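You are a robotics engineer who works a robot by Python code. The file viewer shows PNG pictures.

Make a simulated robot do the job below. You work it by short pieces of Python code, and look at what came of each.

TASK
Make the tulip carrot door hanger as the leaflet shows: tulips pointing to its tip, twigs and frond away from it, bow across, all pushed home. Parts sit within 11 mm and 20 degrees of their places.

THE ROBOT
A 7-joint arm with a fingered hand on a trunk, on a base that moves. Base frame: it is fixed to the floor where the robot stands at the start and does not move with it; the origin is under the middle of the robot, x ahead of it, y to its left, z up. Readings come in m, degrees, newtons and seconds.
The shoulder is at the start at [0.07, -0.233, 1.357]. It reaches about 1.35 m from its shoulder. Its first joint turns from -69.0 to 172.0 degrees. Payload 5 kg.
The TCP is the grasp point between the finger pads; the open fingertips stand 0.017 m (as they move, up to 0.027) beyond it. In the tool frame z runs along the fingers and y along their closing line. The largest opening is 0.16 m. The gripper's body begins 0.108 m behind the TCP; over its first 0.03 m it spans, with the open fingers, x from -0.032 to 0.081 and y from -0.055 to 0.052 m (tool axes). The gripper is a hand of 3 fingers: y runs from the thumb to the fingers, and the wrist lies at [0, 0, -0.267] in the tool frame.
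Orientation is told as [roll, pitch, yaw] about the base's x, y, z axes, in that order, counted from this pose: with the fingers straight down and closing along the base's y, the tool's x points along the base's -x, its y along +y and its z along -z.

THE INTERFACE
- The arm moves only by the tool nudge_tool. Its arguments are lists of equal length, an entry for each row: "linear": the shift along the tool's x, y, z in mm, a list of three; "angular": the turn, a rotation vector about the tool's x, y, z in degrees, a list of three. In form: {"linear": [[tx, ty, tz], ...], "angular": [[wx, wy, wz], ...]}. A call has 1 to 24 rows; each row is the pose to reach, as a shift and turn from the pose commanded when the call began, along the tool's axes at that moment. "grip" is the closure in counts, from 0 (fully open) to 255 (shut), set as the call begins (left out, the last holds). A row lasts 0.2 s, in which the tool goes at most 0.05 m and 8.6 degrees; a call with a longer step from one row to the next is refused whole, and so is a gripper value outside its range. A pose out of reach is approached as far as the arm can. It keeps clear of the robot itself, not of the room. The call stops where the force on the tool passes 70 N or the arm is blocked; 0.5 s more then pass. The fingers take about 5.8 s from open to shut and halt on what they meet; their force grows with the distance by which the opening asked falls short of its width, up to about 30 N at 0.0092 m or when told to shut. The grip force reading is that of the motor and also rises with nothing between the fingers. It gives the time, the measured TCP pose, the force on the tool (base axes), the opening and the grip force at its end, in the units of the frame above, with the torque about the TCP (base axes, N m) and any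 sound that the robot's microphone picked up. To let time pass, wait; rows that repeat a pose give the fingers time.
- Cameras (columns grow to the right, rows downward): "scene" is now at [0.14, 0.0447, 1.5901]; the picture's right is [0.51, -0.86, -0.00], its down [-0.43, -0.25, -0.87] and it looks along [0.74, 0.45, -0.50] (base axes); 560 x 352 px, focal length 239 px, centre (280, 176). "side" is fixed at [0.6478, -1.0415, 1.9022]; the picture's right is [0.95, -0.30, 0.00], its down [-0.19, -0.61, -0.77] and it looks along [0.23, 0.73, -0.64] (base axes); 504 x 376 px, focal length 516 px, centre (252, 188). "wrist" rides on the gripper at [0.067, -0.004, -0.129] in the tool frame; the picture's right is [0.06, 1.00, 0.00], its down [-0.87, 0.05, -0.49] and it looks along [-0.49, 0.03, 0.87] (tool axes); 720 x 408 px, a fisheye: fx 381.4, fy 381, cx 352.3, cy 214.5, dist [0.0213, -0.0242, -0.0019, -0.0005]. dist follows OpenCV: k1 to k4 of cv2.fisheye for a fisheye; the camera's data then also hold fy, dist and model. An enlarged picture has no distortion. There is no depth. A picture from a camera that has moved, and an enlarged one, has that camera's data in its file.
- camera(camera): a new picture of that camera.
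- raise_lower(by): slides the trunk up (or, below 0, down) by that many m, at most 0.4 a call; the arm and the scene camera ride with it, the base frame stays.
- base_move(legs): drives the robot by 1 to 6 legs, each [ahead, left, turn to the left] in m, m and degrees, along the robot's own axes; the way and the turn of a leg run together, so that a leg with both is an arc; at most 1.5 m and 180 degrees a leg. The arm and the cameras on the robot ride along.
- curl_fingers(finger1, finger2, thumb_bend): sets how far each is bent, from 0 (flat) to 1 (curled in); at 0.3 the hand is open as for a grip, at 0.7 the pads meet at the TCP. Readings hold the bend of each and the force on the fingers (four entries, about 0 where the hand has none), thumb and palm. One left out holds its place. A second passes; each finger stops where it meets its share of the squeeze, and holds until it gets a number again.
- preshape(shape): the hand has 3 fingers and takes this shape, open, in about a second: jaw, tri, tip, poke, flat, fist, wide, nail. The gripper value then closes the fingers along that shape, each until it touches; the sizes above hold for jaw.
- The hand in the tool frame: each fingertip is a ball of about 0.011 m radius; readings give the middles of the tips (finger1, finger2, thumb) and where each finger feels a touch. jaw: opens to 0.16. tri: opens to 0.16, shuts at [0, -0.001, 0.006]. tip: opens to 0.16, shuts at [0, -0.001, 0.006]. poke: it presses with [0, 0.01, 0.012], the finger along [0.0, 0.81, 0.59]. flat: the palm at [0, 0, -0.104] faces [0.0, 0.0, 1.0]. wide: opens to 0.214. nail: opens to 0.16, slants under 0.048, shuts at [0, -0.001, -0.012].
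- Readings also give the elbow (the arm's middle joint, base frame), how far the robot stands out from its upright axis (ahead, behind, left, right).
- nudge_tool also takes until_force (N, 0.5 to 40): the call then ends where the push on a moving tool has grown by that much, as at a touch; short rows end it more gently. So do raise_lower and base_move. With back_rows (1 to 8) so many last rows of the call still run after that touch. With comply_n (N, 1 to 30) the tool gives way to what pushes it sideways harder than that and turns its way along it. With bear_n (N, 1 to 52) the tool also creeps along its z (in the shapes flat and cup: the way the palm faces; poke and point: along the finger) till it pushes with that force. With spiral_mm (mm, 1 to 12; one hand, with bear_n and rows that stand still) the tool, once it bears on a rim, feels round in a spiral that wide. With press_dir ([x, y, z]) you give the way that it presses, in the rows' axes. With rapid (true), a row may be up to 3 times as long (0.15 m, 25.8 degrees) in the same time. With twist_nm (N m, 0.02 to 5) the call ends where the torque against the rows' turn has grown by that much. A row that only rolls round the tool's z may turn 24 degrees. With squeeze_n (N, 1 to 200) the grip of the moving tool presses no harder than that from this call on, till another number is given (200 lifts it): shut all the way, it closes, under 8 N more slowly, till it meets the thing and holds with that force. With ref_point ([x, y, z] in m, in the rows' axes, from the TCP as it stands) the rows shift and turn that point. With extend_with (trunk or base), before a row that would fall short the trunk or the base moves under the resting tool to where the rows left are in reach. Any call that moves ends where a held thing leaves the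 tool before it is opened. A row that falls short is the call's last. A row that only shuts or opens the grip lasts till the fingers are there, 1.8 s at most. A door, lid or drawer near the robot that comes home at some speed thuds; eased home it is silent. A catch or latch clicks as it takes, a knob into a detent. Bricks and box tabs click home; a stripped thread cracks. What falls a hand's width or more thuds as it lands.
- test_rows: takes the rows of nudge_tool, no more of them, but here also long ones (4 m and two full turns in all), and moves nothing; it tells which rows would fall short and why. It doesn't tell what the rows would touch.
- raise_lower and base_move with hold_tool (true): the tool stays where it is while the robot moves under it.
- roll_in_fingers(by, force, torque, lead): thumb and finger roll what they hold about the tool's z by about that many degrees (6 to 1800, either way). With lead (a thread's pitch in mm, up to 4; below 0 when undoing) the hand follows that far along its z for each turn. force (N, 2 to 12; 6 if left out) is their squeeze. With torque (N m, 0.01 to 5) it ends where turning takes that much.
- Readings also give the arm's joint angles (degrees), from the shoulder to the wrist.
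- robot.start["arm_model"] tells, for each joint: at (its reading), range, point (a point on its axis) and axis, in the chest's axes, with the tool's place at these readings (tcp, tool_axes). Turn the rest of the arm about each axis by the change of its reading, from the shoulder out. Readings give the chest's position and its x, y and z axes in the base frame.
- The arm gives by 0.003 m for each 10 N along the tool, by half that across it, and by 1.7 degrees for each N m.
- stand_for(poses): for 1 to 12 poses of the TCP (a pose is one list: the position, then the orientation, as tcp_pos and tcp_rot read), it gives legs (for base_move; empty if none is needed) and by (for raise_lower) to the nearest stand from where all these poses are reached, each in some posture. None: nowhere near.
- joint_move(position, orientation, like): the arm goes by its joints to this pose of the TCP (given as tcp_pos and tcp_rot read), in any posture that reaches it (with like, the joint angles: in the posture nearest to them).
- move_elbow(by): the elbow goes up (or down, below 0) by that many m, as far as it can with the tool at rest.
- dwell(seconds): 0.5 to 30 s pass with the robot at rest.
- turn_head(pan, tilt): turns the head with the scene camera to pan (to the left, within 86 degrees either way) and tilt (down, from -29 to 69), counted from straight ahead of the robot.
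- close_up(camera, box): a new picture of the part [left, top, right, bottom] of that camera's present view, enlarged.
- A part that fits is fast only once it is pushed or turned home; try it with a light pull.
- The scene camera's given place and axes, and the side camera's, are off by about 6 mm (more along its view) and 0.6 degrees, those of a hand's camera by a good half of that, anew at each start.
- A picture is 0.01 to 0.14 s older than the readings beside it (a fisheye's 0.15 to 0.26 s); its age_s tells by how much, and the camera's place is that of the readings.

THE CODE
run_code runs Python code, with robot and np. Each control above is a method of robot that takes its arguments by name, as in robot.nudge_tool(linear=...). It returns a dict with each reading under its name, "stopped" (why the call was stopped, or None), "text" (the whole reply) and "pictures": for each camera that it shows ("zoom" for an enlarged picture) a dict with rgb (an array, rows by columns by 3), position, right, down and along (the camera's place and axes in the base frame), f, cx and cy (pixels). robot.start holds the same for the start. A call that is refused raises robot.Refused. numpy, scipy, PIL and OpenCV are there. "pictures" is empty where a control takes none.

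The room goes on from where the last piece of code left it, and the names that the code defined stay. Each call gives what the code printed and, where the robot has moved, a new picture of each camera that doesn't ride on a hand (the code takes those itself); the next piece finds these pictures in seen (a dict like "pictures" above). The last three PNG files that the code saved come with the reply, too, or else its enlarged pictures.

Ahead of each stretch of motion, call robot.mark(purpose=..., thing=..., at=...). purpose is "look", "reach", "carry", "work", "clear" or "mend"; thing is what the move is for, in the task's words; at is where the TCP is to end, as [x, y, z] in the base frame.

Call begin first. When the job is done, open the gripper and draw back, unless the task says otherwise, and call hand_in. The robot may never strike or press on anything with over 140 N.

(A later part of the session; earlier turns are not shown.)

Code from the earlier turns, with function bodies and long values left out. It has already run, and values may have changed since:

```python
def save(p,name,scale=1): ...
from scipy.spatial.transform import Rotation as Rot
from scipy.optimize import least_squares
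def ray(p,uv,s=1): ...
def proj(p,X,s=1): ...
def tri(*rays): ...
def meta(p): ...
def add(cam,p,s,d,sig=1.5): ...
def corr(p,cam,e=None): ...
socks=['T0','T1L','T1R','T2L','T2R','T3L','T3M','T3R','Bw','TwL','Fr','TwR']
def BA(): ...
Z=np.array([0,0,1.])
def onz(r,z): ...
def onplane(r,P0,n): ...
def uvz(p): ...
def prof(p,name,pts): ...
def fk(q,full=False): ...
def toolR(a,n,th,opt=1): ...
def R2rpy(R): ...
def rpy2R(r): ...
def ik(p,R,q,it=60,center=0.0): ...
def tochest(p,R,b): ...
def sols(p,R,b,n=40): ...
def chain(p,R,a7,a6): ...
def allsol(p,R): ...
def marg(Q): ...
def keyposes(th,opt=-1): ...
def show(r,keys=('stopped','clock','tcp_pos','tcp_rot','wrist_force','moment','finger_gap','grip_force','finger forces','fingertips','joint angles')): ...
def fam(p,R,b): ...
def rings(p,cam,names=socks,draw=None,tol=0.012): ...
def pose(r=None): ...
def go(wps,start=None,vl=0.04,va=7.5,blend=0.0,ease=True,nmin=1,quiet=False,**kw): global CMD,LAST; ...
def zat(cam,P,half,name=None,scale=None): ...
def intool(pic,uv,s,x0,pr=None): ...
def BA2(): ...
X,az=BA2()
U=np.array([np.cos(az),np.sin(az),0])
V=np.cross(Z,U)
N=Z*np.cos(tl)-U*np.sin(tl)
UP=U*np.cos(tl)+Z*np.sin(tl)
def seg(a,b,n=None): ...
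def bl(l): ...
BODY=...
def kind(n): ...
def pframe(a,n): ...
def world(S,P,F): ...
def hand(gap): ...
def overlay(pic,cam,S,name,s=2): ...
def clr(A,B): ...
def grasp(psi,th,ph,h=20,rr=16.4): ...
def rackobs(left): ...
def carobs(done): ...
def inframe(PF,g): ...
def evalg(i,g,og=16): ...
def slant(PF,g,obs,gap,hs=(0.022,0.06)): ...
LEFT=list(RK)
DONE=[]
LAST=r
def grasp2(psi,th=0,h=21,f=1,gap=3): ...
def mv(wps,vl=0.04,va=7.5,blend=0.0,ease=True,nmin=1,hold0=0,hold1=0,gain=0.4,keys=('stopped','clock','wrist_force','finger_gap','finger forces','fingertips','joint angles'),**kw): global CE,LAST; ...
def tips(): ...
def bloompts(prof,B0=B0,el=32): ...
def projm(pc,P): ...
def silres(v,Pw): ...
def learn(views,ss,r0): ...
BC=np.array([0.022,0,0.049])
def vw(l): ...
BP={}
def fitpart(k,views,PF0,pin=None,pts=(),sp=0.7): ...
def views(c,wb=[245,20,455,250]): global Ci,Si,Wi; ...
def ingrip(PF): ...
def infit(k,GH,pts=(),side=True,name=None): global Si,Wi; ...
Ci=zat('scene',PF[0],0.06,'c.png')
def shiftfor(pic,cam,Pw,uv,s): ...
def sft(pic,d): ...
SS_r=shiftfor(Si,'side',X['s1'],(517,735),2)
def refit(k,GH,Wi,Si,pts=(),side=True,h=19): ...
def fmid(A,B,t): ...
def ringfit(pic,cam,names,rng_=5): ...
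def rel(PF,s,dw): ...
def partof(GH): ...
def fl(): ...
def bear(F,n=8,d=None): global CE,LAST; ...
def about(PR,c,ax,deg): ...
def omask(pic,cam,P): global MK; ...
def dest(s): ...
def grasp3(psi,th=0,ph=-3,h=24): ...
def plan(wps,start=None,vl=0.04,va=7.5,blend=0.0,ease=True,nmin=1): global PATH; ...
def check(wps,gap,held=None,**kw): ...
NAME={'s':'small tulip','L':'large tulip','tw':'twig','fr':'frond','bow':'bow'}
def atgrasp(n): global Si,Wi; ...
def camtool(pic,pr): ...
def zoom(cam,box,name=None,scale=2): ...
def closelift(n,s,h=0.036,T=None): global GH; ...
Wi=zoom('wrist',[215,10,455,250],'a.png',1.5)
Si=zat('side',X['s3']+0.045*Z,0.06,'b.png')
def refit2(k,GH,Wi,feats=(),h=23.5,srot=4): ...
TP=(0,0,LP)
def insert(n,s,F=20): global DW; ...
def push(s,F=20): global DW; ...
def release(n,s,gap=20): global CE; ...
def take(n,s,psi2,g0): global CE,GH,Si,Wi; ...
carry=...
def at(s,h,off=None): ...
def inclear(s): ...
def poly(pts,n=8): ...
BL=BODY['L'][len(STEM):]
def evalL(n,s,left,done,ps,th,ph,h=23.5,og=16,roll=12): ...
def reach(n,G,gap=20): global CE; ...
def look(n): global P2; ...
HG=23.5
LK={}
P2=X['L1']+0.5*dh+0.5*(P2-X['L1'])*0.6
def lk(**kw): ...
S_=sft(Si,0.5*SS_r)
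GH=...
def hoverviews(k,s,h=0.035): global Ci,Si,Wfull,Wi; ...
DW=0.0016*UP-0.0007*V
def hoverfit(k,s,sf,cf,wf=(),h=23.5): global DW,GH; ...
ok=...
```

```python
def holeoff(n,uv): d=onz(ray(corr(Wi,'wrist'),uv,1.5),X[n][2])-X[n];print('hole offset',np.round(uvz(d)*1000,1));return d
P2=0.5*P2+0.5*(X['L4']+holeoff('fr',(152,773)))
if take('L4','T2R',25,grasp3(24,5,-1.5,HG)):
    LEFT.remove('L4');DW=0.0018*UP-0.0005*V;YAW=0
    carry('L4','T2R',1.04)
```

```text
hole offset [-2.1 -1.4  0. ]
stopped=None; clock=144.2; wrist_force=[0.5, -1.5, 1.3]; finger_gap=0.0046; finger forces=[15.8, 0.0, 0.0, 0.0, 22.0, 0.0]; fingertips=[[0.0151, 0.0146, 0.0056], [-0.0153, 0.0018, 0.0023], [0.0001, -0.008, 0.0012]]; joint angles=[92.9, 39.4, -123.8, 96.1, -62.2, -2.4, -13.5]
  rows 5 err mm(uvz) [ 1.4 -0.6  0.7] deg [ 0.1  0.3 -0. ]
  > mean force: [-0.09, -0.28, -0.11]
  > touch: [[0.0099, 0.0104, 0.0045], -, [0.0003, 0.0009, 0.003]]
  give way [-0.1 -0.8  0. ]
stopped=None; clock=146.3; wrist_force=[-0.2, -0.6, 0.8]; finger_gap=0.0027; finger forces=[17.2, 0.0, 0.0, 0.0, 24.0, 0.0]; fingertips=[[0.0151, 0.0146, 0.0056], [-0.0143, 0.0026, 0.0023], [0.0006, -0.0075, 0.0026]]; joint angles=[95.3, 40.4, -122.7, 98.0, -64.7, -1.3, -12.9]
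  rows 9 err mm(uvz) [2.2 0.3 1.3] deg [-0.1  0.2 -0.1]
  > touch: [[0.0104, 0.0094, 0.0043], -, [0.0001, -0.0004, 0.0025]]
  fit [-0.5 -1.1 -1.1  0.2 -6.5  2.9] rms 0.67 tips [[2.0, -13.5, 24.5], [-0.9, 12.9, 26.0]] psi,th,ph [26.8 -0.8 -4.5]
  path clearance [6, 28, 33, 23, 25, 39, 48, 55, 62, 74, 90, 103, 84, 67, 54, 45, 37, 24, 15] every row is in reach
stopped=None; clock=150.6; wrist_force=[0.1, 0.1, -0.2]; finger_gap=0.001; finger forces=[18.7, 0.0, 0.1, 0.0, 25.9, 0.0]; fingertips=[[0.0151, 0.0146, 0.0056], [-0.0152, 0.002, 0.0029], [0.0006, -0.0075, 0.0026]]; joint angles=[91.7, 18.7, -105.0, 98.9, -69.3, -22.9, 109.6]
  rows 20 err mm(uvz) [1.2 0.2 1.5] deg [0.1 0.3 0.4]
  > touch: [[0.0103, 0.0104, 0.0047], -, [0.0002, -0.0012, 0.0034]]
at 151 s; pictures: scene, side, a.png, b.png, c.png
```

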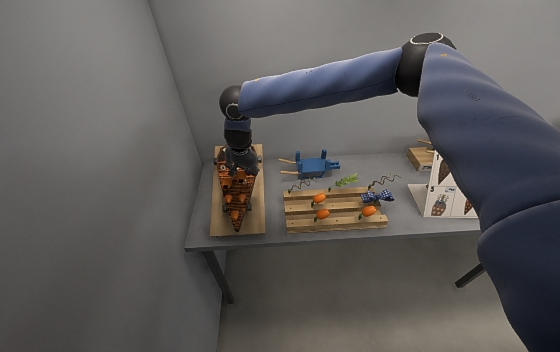

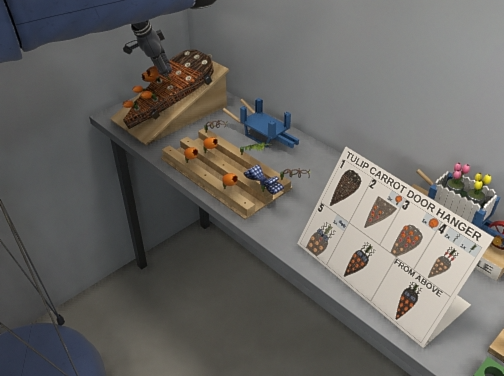

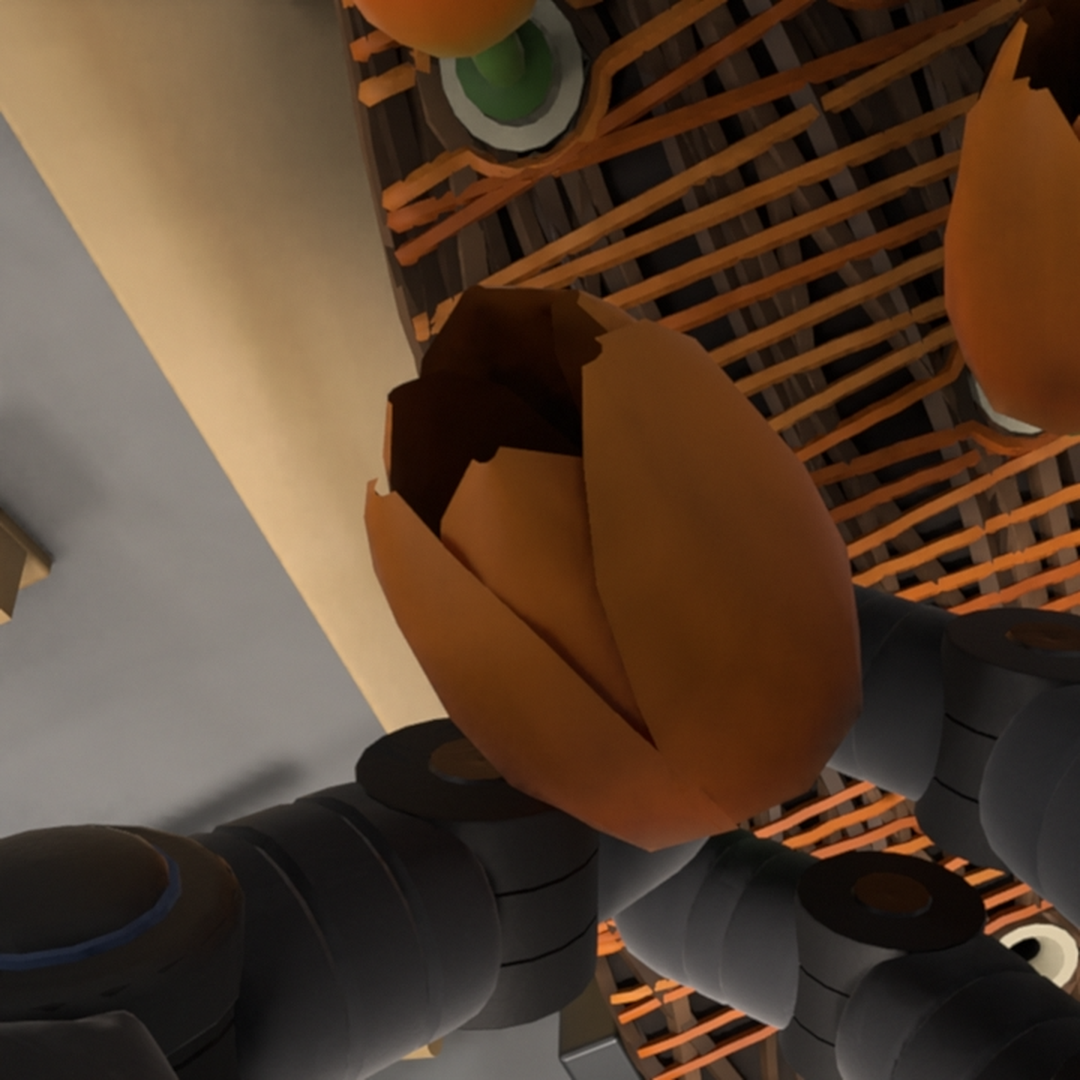

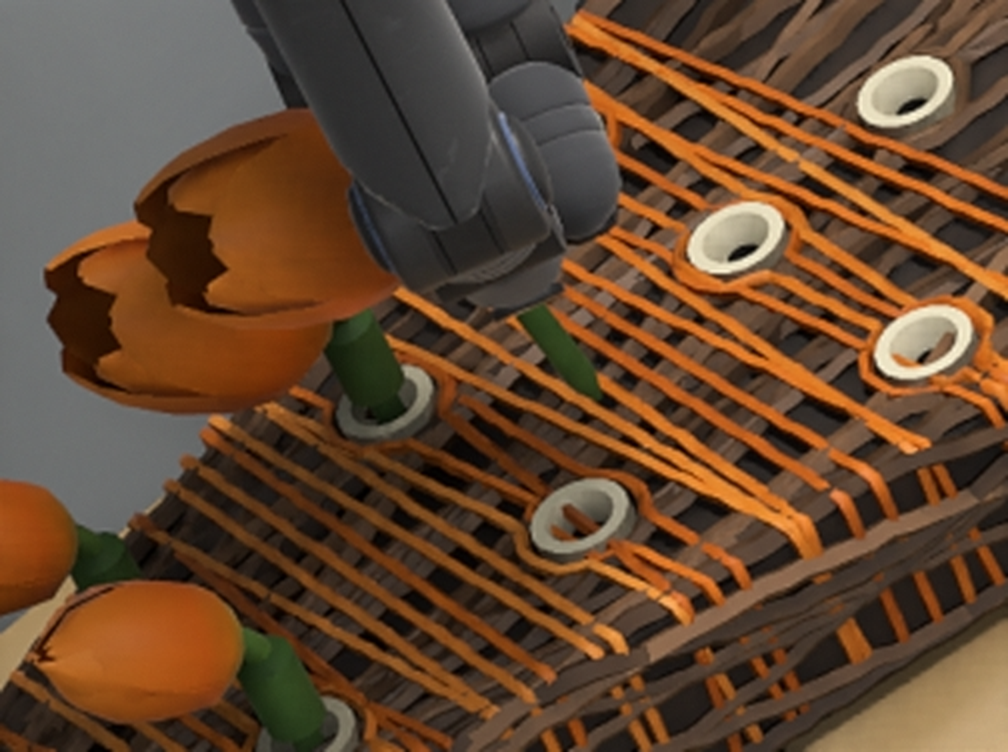

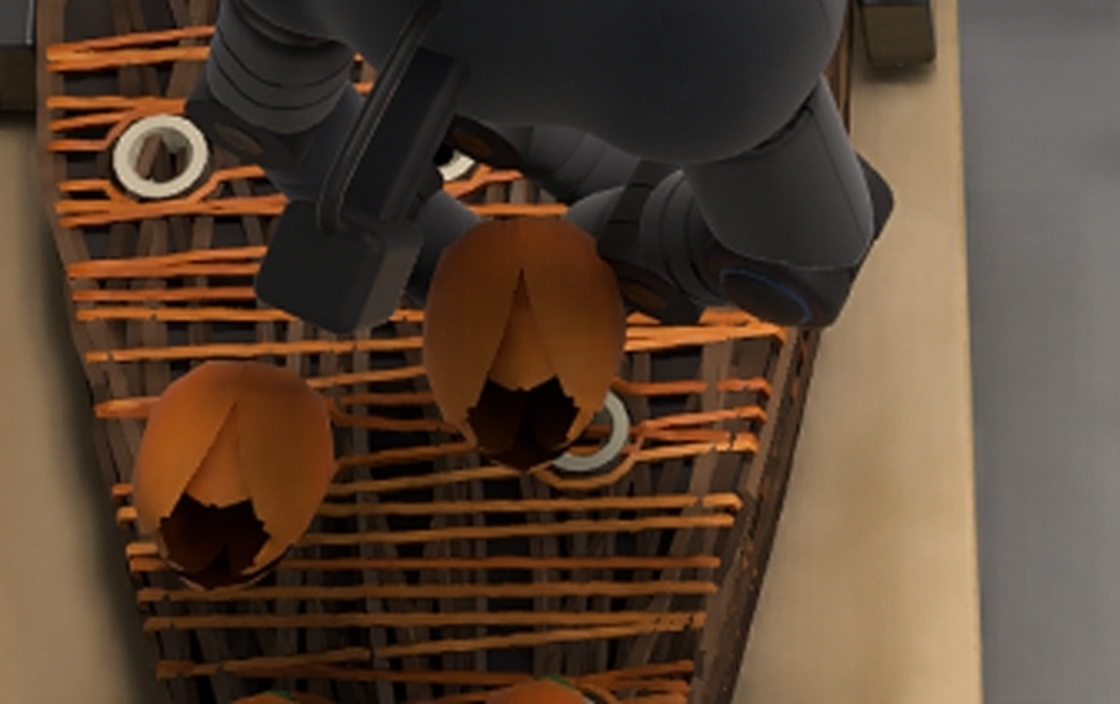

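```python
for i in range(2): ok=hoverfit('L','T2R',[((597,399),TP),((541,325),'peg')],lk(notch=(521,268),mid=(522,389)),lk(notch=(658,750),mid=(484,462),left=(381,495),right=(598,353),bot=(475,286)),h=24)
inclear('T2R')
```

```text
ring wrist ['T0', 'T1L', 'T1R', 'T2L', 'T2R', 'T3L', 'T3M', 'T3R', 'Bw', 'TwL', 'Fr', 'TwR'] up,v -0.5 -1.5 peak 3.5
  ring scene ['T0', 'T1L', 'T1R', 'T2L', 'T2R', 'T3L', 'T3M', 'T3R', 'Bw', 'TwL', 'Fr', 'TwR'] up,v 0.0 0.5 peak 4.2
  fit [-3.  -0.5  1.7  3.5  6.8  5.3 -0.4  1.8  0.5 -0.3 -0.6 -1.4] rms 0.97 tips [[3.9, -13.5, 24.2], [3.4, 13.1, 23.8]] psi,th,ph [32.1  6.8 -4.3]
   seen minus fit side [  0   0 -30] [1.3 0.4 1.1]
   seen minus fit scene [18.  3. 67.] [-0.4 -1.6 -0.4]
   seen minus fit scene [44.  2. 75.] [-0.7 -2.3 -0.6]
  DW [ 0.2 -0.2 -0.9]
  point off socket (up,v,n) [12.5 -2.7 19.1] rot [3.4 6.5 5. ]
  ring wrist ['T0', 'T1L', 'T1R', 'T2L', 'T2R', 'T3L', 'T3M', 'T3R', 'Bw', 'TwL', 'Fr', 'TwR'] up,v -0.5 -1.5 peak 3.5
  ring scene ['T0', 'T1L', 'T1R', 'T2L', 'T2R', 'T3L', 'T3M', 'T3R', 'Bw', 'TwL', 'Fr', 'TwR'] up,v 0.0 0.5 peak 4.2
  fit [-0.1  0.   0.1  0.2  0.1  0.2 -0.4  1.9  0.4 -0.1 -0.6 -1.3] rms 0.93 tips [[3.9, -13.5, 24.2], [3.5, 13.1, 23.7]] psi,th,ph [32.3  7.1 -4.4]
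   seen minus fit side [  0   0 -30] [1.  0.5 1.1]
   seen minus fit scene [18.  3. 67.] [-0.4 -1.7 -0.4]
   seen minus fit scene [44.  2. 75.] [-0.6 -2.3 -0.6]
  DW [ 0.3 -0.1 -1. ]
  point off socket (up,v,n) [12.6 -2.9 19.2] rot [3.7 6.6 5.1]
  yaw 0 clear on the way down [27.2, 22.9, 19.2, 16.5, 15.5, 15.0] opened 13.7
at 151 s; pictures: none, as the robot has not moved
```

```python
import inspect
PIN=np.array([.0048,.0045,.004]);PINS=np.array([1.3,1.3,2])
def refit2(k,GH,Wi,feats=(),h=23.5,srot=8):
    p,R=pose();PF0=partof(GH);t=np.array(LAST['fingertips']);m=p+R@PIN
    v=omask(Wi,'wrist',PF0[0]+PF0[1]@BC) if k in BP else None
    ids=sorted({f[1] for f in feats if f[1]!='wrist'})
    def up(x):
        F=PF0[1]@Rot.from_rotvec(np.radians(x[3:6])).as_matrix();c=np.array([0,0,h/1000])
        return PF0[0]+PF0[1]@(c+x[:3]/1000)-F@c,F
    def f(x):
        P,F=up(x);r=[x[6:]/1.5,x[3:6]/[srot,srot,20],((P+F@[0,0,h/1000]-m)@F*1000)/PINS]
        if v: r.append(silres(v,P+BP[k]@F.T/1000)/2.5)
        for pic,cam,uv,s,q in feats:
            o,d=ray(corr(pic,cam),uv,s)
            if cam!='wrist': j=6+3*ids.index(cam);o=o+x[j:j+3]/1000
            if q=='peg': nn=np.cross(F[:,2],d);r.append([(P-o)@nn/np.linalg.norm(nn)*1000/0.35])
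            else: r.append(np.cross(P+F@np.array(q)/1000-o,d)*1000/(0.4 if q[0]==0 else 0.6))
        return np.concatenate(r)
    s=least_squares(f,np.zeros(6+3*len(ids)),loss='soft_l1');PF=up(s.x);g=ingrip(PF)
    print('  fit',np.round(s.x,1),'rms',round(float(np.sqrt(np.mean(s.fun**2))),2),'tips',np.round([(p+R@q-PF[0])@PF[1]*1000 for q in t[[0,2]]],1).tolist(),'psi,th,ph',np.round(Rot.from_matrix(g[1]@np.diag([1,-1,-1])).as_euler('ZYX',degrees=True)*[-1,-1,1],1))
    return g,PF
ok=hoverfit('L','T2R',[((597,399),TP),((541,325),'peg')],lk(notch=(521,268),mid=(522,389)),lk(notch=(658,750),mid=(484,462),left=(381,495),right=(598,353),bot=(475,286)),h=24)
r=mv([at('T2R',0.044)],vl=0.008,va=4,gain=0.4);hoverviews('L','T2R')
```

```text
ring wrist ['T0', 'T1L', 'T1R', 'T2L', 'T2R', 'T3L', 'T3M', 'T3R', 'Bw', 'TwL', 'Fr', 'TwR'] up,v -0.5 -1.5 peak 3.5
  ring scene ['T0', 'T1L', 'T1R', 'T2L', 'T2R', 'T3L', 'T3M', 'T3R', 'Bw', 'TwL', 'Fr', 'TwR'] up,v 0.0 0.5 peak 4.2
  fit [-0.7 -0.5 -0.1 -0.8  0.7 -0.1 -0.4  1.8  0.4  0.1 -0.2 -0.3] rms 0.36 tips [[4.6, -13.0, 24.2], [4.2, 13.6, 24.0]] psi,th,ph [32.4  7.2 -3.3]
   seen minus fit side [  0   0 -30] [0.2 0.2 0.3]
   seen minus fit scene [18.  3. 67.] [-0.4 -1.6 -0.4]
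   seen minus fit scene [44.  2. 75.] [-0.5 -2.  -0.5]
  DW [ 0.5 -0.2 -0.5]
  point off socket (up,v,n) [13.6 -1.5 18.7] rot [2.9 7.2 5.1]
stopped=None; clock=151.9; wrist_force=[0.3, -0.4, -0.2]; finger_gap=0.001; finger forces=[18.7, 0.0, 0.0, 0.0, 26.1, 0.0]; fingertips=[[0.0151, 0.0146, 0.0056], [-0.0152, 0.002, 0.0029], [0.0006, -0.0075, 0.0026]]; joint angles=[89.4, 20.4, -102.3, 95.9, -67.9, -16.3, 109.6]
  rows 4 err mm(uvz) [ 0.5 -0.1  0.4] deg [-0.1  0.1 -0.1]
  > touch: [[0.0101, 0.0104, 0.0054], -, [0.0004, -0.0009, 0.0025]]
at 152 s; pictures: scene, side, a.png, b.png, c.png
```

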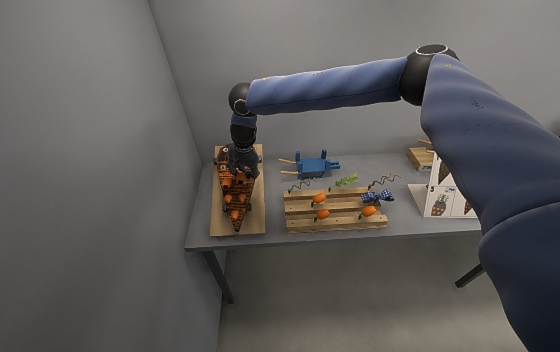

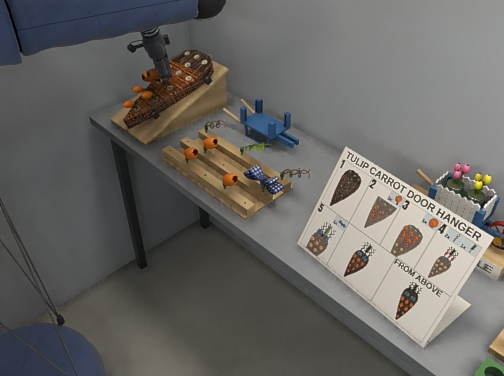

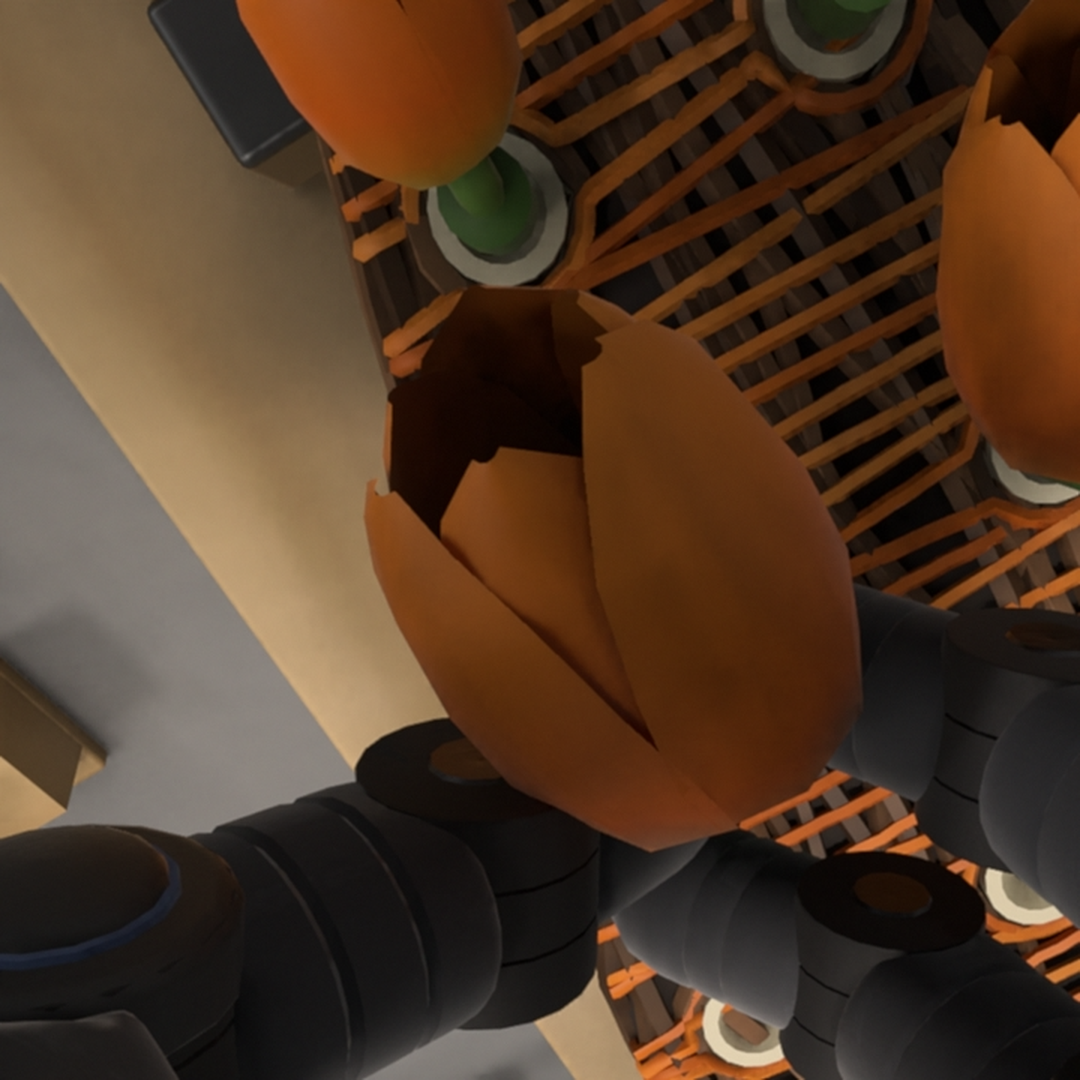

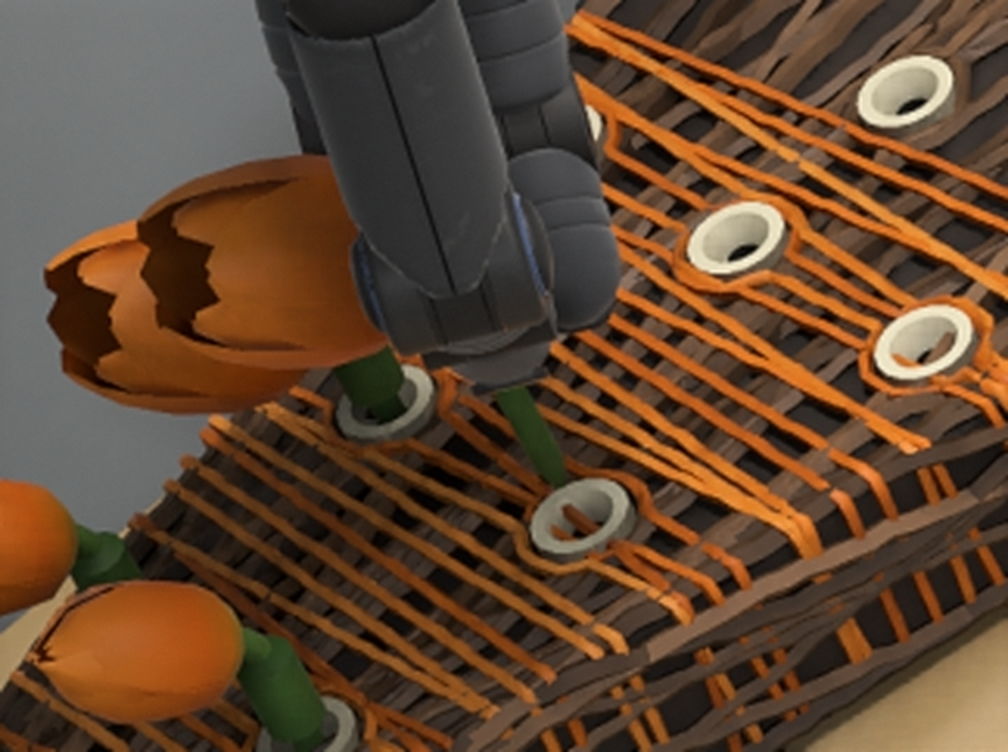

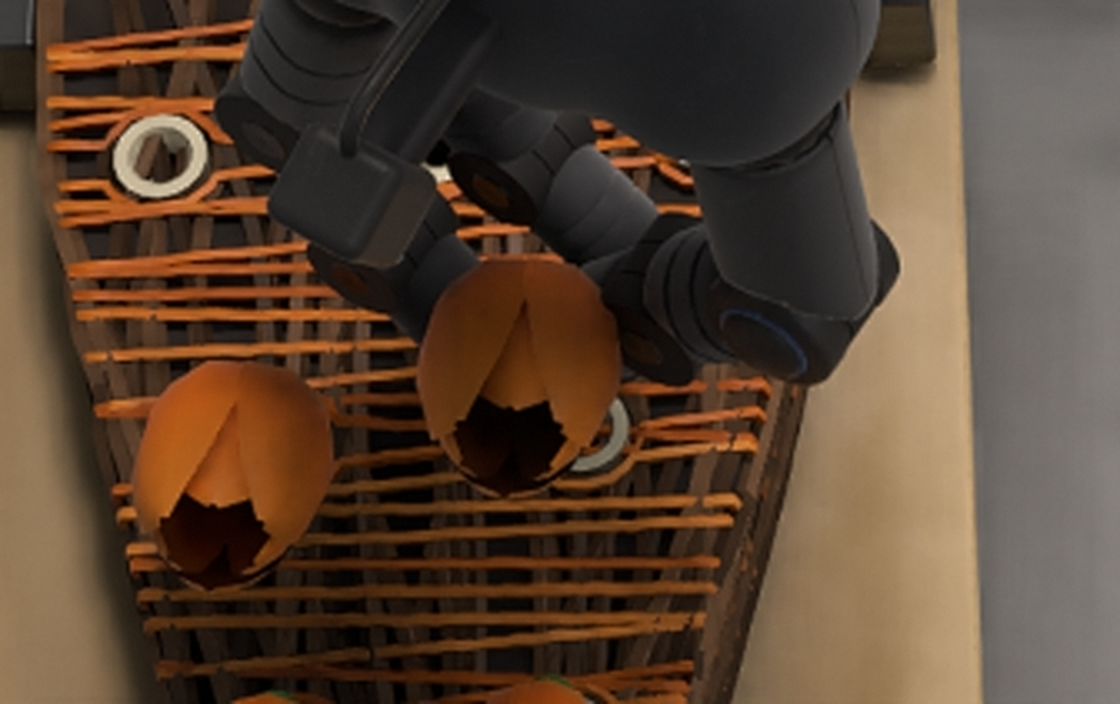

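```python
import inspect
n,s='L4','T2R'
robot.mark(purpose='work',thing=NAME[kind(n)],at=at(s,0)[0].tolist())
r=mv([at(s,0.008)],vl=0.005,until_force=8,gain=0.2);fl();rel(partof(GH),s,DW)
ok=None
if not r['stopped']: ok=push(s,18)
print(ok)
if ok: print(release(n,s,18))
```

```text
stopped=None; clock=154.1; wrist_force=[1.7, -1.1, 0.0]; finger_gap=0.001; finger forces=[18.6, 0.1, 0.1, 0.0, 25.7, 0.0]; fingertips=[[0.0147, 0.0145, 0.006], [-0.0152, 0.002, 0.0029], [0.0006, -0.0075, 0.0026]]; joint angles=[87.2, 19.8, -103.5, 92.6, -65.2, -17.3, 106.8]
  rows 9 err mm(uvz) [ 1.9  0.3 -0.3] deg [-0.1  0.1 -0.1]
  > touch: [[0.0103, 0.0086, 0.0052], -, [0.0005, -0.0015, 0.0044]]
  force up,v,n [ 1.  -1.7 -0.4] mean [ 1.  -1.7 -0.4] moment [0.02, -0.02, 0.0]
  point off socket (up,v,n) [  1.7   0.5 -30.9] rot [-0.1 -0.1  0.1]
stopped=stopped in row 9: the force on the tool changed by as much as was asked; the commanded pose now lies on the row's line, as far along as the tool got; clock=156.5; wrist_force=[-0.5, -2.3, 3.8]; finger_gap=0.0008; finger forces=[17.5, 0.0, 0.1, 0.0, 28.1, 0.1]; fingertips=[[0.0154, 0.0147, 0.0056], [-0.0152, 0.002, 0.0029], [-0.0005, -0.0073, 0.0026]]; joint angles=[86.4, 19.8, -103.3, 91.7, -64.8, -17.4, 105.7]
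  rows 9 err mm(uvz) [-2.3  0.5 11. ] deg [-0.1  0.1 -0.1]
  > touch: [[0.0106, 0.0093, 0.0049], -, [-0.0011, -0.0006, 0.0031]]
  > heard: snap
  > stopped in row 9: the force on the tool changed by as much as was asked; the commanded pose now lies on the row's line, as far along as the tool got
  force up,v,n [-0.1 -1.8  4.1] mean [-0.1 -1.8  4.1] moment [0.06, 0.06, 0.03]
  point off socket (up,v,n) [  1.5   0.6 -37.9] rot [-0.1 -0.1  0.1]
True
  slant [[-31.0, -13.0, 22.0], [-31.0, -13.0, 60.0]] clear [0.6, 2.9, 12.0]
stopped=None; clock=159.8; wrist_force=[0.7, -1.3, -0.8]; finger_gap=0.018; finger forces=[0.1, 0.0, 0.0, 0.0, 0.0, 0.0]; fingertips=[[0.0147, 0.0193, 0.0059], [-0.015, 0.0194, 0.0065], [0.0002, -0.0212, 0.0048]]; joint angles=[90.4, 18.9, -100.9, 92.3, -69.1, -14.2, 108.0]
  rows 8 err mm(uvz) [-1.1 -0.3  1.9] deg [ 0.  -0.2 -0. ]
True
at 160 s; pictures: scene, side, c.png
```

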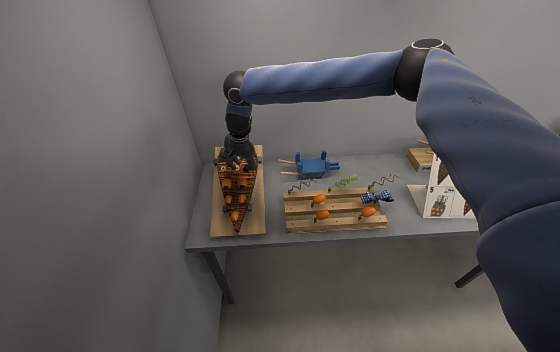

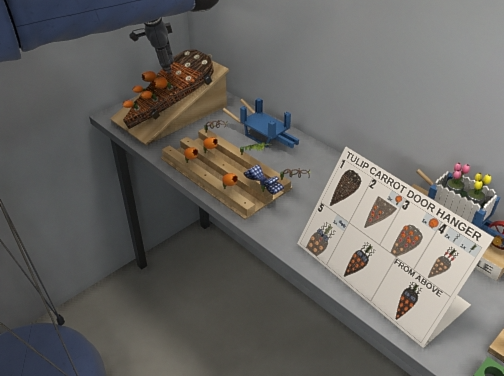

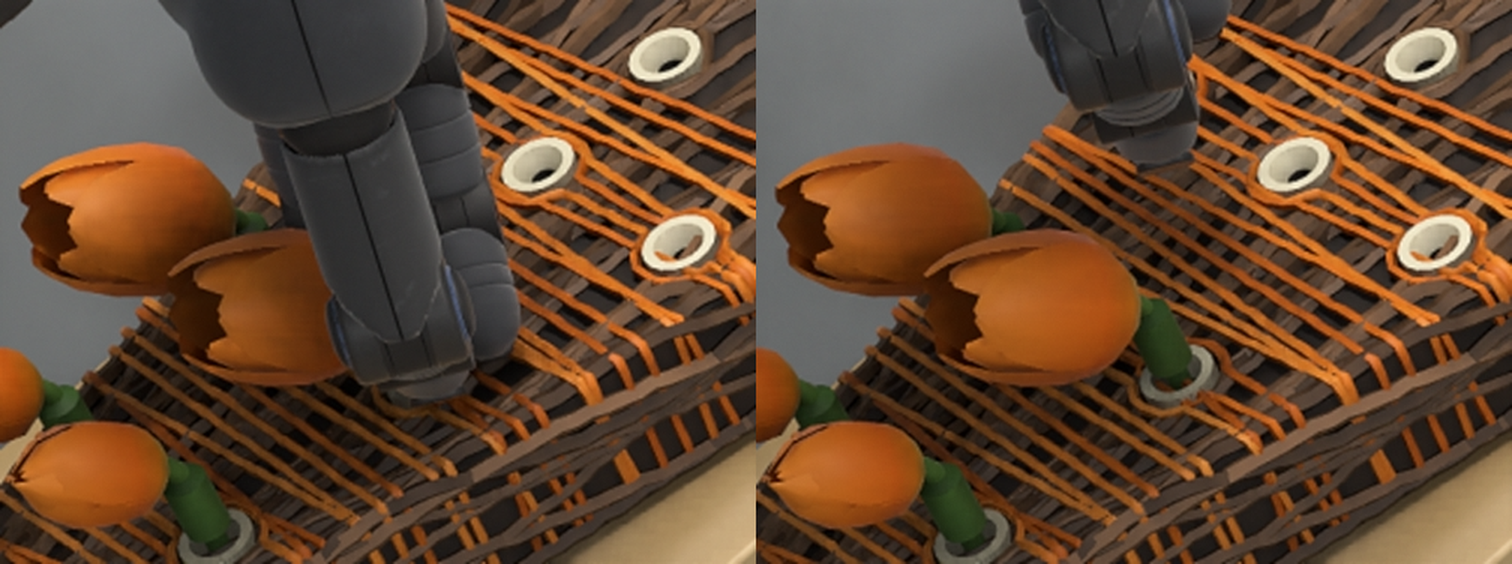

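```python
for k in X: print(k,np.round(uvz(X[k]),4))
print(LEFT,DONE)
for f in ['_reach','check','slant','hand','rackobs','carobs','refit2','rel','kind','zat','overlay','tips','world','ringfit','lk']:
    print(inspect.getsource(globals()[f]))
for k in BODY: print(k,np.round(BODY[k],1).tolist())
print(BL.round(1).tolist())
_=zat('side',X['L3']+0.03*Z-0.06*V+0.02*U,0.16,'a.png');_=zat('scene',X['L3']+0.03*Z-0.06*V+0.02*U,0.16,'b.png')
```

```text
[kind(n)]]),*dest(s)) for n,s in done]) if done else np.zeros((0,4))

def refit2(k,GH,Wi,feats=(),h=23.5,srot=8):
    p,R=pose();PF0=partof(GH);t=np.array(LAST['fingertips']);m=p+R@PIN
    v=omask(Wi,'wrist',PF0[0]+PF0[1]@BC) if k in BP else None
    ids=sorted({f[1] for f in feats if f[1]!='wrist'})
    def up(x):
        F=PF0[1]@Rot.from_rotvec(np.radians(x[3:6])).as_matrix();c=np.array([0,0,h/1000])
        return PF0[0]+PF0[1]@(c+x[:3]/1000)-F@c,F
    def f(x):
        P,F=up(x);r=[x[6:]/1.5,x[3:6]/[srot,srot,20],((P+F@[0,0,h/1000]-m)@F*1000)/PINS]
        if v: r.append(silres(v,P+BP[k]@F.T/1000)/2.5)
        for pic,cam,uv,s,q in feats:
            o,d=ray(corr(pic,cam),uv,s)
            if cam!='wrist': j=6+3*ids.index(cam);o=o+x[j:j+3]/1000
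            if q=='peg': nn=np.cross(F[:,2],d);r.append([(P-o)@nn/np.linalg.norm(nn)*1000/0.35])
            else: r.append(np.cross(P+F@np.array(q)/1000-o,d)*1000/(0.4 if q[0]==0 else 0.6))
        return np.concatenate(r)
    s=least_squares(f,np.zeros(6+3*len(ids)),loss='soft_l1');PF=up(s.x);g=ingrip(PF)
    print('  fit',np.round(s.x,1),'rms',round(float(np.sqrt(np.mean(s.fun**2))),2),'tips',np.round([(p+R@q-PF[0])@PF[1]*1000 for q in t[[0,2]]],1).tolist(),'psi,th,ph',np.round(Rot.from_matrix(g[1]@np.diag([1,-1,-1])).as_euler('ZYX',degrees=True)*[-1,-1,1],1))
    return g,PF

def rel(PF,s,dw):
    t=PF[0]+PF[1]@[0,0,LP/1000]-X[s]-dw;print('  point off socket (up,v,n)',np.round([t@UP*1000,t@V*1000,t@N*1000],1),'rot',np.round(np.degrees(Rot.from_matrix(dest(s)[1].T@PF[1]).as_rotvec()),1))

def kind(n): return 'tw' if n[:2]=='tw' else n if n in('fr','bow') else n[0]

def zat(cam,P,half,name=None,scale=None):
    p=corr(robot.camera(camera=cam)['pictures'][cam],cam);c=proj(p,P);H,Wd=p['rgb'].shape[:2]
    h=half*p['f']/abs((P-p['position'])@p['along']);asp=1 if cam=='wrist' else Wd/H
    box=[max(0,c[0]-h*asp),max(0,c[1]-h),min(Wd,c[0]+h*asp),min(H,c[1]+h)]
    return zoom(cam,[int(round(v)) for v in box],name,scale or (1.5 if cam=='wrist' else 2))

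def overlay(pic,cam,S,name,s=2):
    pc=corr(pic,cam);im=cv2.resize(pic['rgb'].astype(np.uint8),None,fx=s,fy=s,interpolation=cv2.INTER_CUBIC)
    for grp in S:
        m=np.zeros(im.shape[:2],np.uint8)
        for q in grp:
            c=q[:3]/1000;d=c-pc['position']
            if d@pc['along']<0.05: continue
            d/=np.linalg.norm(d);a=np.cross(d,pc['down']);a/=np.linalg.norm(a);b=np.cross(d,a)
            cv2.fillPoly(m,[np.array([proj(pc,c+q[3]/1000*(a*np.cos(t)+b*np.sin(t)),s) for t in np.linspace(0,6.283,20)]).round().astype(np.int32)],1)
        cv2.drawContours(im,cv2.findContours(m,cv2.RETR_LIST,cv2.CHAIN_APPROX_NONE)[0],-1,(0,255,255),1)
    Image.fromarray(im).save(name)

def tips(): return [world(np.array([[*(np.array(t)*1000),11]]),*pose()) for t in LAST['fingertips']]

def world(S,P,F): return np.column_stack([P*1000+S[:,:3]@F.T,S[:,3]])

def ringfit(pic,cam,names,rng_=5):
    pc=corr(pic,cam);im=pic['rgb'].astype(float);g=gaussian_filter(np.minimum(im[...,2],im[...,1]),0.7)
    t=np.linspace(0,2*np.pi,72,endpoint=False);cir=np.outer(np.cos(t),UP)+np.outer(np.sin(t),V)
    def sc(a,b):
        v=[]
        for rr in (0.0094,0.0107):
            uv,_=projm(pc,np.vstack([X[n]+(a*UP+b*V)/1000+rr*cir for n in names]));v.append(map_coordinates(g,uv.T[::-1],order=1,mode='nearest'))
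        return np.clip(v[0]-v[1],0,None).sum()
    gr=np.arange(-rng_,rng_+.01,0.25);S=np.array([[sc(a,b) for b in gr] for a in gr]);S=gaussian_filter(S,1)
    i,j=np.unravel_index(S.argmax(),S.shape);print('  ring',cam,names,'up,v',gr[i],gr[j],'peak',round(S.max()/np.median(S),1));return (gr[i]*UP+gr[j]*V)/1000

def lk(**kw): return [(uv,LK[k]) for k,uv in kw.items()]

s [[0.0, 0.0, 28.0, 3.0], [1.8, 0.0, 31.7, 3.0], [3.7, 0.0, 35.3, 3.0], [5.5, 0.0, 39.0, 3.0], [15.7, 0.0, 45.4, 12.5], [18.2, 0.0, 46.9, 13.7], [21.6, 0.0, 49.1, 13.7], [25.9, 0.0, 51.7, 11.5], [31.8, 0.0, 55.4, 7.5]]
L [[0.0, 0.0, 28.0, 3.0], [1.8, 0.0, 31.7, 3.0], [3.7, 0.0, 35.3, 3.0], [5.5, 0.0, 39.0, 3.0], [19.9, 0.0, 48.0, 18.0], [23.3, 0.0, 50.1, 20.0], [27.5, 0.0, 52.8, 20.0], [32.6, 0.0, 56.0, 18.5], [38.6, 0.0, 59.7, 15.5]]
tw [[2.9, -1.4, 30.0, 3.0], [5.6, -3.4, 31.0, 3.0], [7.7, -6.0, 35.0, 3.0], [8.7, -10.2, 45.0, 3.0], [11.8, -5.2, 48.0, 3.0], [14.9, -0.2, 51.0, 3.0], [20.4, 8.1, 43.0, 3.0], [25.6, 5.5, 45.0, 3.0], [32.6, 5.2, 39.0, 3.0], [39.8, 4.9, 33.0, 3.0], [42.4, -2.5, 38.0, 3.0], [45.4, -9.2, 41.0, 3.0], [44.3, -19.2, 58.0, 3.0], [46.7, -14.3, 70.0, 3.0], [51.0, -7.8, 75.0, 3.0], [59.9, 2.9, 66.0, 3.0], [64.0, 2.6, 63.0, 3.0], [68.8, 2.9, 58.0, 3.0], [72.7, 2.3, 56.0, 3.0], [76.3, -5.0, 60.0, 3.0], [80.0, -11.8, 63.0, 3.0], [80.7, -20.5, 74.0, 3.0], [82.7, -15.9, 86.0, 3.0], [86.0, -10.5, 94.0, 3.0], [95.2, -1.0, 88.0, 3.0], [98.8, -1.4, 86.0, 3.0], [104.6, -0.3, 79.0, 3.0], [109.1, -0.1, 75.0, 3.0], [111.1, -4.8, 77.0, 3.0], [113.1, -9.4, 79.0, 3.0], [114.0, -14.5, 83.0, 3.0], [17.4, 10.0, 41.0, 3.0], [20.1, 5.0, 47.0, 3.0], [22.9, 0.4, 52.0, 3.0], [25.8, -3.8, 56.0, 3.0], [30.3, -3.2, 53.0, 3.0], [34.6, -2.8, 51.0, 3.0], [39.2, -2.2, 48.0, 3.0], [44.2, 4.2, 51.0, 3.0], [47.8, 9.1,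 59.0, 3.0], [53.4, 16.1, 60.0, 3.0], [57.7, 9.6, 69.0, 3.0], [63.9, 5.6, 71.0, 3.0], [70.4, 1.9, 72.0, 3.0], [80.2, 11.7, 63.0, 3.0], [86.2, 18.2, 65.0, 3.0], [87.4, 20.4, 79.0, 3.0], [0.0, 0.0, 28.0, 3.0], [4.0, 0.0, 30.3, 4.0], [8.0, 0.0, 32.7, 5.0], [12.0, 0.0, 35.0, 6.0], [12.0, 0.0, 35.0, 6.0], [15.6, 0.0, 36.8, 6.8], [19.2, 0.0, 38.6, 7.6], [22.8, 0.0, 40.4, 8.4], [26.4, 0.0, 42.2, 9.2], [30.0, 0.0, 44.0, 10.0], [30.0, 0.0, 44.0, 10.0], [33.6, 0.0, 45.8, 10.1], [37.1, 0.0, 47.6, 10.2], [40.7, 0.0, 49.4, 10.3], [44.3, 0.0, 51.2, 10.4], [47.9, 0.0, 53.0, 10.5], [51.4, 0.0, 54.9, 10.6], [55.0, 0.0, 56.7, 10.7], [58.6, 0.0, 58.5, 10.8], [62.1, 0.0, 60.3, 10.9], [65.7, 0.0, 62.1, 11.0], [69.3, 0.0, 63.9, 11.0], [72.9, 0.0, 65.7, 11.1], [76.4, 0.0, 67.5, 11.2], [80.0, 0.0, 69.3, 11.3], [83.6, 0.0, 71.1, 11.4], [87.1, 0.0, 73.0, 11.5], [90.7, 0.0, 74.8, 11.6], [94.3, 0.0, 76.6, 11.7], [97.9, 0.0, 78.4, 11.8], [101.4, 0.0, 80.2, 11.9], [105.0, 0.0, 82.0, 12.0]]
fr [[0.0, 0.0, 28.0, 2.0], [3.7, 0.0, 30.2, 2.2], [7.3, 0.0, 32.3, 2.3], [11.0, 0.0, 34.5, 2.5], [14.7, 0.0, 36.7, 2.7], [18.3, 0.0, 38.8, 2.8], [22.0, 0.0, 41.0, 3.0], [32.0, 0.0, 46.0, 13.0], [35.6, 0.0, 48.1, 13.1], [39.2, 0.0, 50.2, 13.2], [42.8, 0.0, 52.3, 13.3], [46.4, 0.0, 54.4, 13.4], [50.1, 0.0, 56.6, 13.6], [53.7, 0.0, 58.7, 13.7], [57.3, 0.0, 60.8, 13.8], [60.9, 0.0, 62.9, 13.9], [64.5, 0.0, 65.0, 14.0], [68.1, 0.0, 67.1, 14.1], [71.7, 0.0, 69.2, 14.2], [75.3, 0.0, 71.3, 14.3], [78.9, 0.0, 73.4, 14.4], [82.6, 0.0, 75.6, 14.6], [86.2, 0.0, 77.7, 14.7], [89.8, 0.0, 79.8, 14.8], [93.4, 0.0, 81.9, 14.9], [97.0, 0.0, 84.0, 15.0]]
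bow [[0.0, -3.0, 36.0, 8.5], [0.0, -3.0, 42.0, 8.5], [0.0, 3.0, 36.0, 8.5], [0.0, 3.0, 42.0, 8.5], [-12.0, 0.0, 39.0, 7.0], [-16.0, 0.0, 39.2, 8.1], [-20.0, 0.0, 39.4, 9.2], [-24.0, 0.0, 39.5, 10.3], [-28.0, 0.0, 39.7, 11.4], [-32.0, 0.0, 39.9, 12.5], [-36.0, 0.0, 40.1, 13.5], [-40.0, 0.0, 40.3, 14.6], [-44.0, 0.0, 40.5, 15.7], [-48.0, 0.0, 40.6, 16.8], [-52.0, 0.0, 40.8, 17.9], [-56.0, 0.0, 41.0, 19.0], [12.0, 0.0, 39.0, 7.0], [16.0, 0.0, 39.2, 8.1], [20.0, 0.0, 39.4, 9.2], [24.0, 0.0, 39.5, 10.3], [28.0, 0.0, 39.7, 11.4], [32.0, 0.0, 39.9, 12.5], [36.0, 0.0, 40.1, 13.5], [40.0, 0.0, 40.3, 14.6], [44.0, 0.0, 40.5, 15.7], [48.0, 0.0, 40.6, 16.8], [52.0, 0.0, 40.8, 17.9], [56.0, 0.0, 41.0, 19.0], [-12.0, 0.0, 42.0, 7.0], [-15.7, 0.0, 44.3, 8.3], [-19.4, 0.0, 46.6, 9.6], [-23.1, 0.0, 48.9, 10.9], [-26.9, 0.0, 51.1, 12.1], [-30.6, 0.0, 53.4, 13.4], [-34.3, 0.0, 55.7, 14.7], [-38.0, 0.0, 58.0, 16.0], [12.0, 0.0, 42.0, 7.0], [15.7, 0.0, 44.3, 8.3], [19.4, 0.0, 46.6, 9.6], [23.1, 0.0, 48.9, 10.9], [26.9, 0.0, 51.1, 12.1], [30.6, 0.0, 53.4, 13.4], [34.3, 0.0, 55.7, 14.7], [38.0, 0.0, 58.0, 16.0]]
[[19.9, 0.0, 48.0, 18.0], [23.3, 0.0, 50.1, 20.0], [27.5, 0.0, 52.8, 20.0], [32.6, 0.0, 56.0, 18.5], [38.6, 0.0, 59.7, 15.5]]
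at 160 s; pictures: a.png, b.png
```

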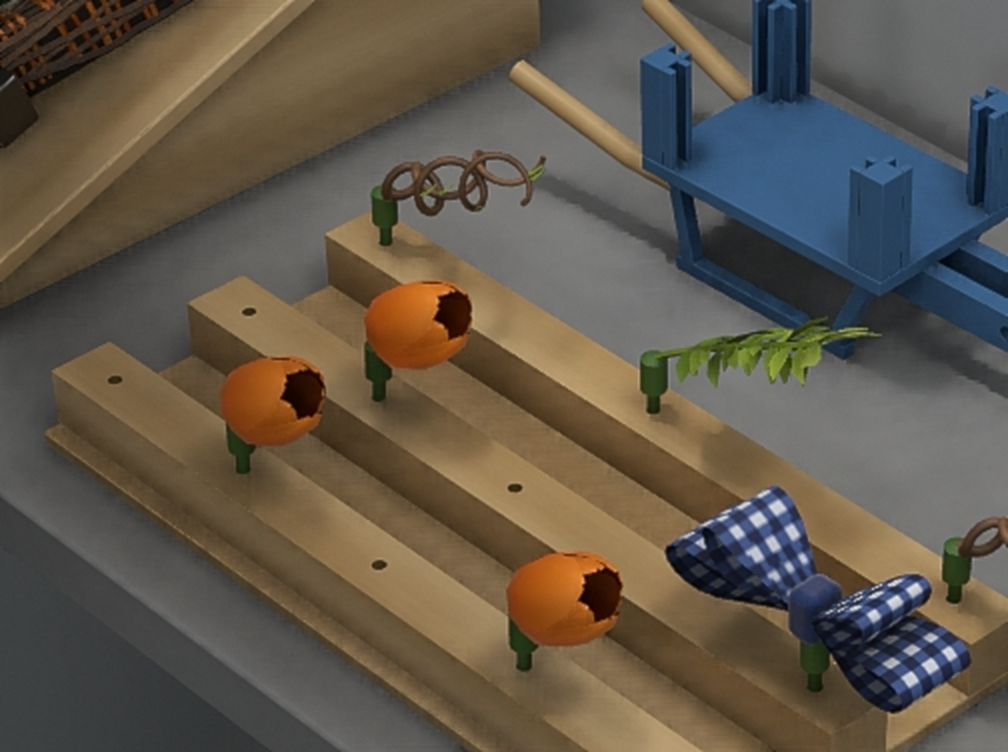

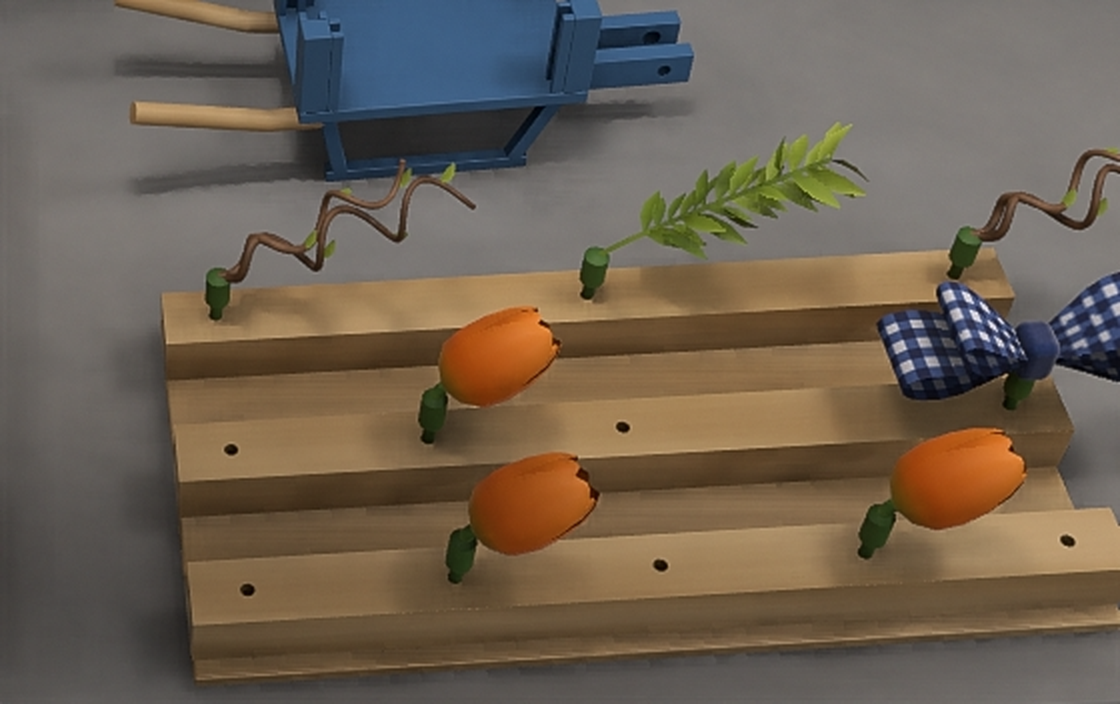

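```python
print({k:np.round(uvz(X[k]),3).tolist() for k in X})
print(LEFT,DONE)
```

```text
{'Bw': [1.144, 0.185, 1.033], 'Fr': [1.19, 0.185, 1.049], 'T0': [0.911, 0.185, 0.948], 'T1L': [0.973, 0.212, 0.971], 'T1R': [0.973, 0.158, 0.971], 'T2L': [1.037, 0.216, 0.994], 'T2R': [1.037, 0.154, 0.994], 'T3L': [1.101, 0.243, 1.017], 'T3M': [1.101, 0.185, 1.017], 'T3R': [1.101, 0.127, 1.017], 'TwL': [1.184, 0.235, 1.047], 'TwR': [1.184, 0.135, 1.047], 'bBR': [1.246, 0.076, 1.021], 'bFL': [0.857, 0.293, 0.88], 'rk': [0.868, -0.01, 0.896], 's1tip': [0.959, -0.074, 0.956], 's2tip': [0.884, -0.254, 0.956], 's3tip': [0.884, -0.434, 0.957], 'L1': [0.885, -0.035, 0.897], 'L1top': [0.883, -0.036, 0.925], 'L2': [0.885, -0.125, 0.897], 'L2top': [0.883, -0.126, 0.925], 's2': [0.885, -0.215, 0.897], 's2top': [0.883, -0.216, 0.925], 'L5': [0.885, -0.305, 0.897], 'L5top': [0.883, -0.306, 0.925], 's3': [0.885, -0.395, 0.897], 's3top': [0.883, -0.396, 0.925], 's1': [0.96, -0.035, 0.897], 's1top': [0.958, -0.036, 0.925], 'L3': [0.96, -0.125, 0.897], 'L3top': [0.958, -0.126, 0.925], 'L4': [0.96, -0.215, 0.897], 'L4top': [0.958, -0.216, 0.925], 'bow': [0.96, -0.395, 0.897], 'bowtop': [0.958, -0.396, 0.925], 'twA': [1.04, -0.035, 0.897], 'twAtop': [1.038, -0.036, 0.925], 'fr': [1.04, -0.215, 0.897], 'frtop': [1.038, -0.216, 0.925], 'twB': [1.04, -0.395, 0.897], 'twBtop': [1.038, -0.396, 0.925]}
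['L2', 'L5', 'L3', 'bow', 'twA', 'fr', 'twB'] [('s1', 'T0'), ('s3', 'T1L'), ('s2', 'T1R'), ('L1', 'T2L'), ('L4', 'T2R')]
at 160 s; pictures: none, as the robot has not moved
```

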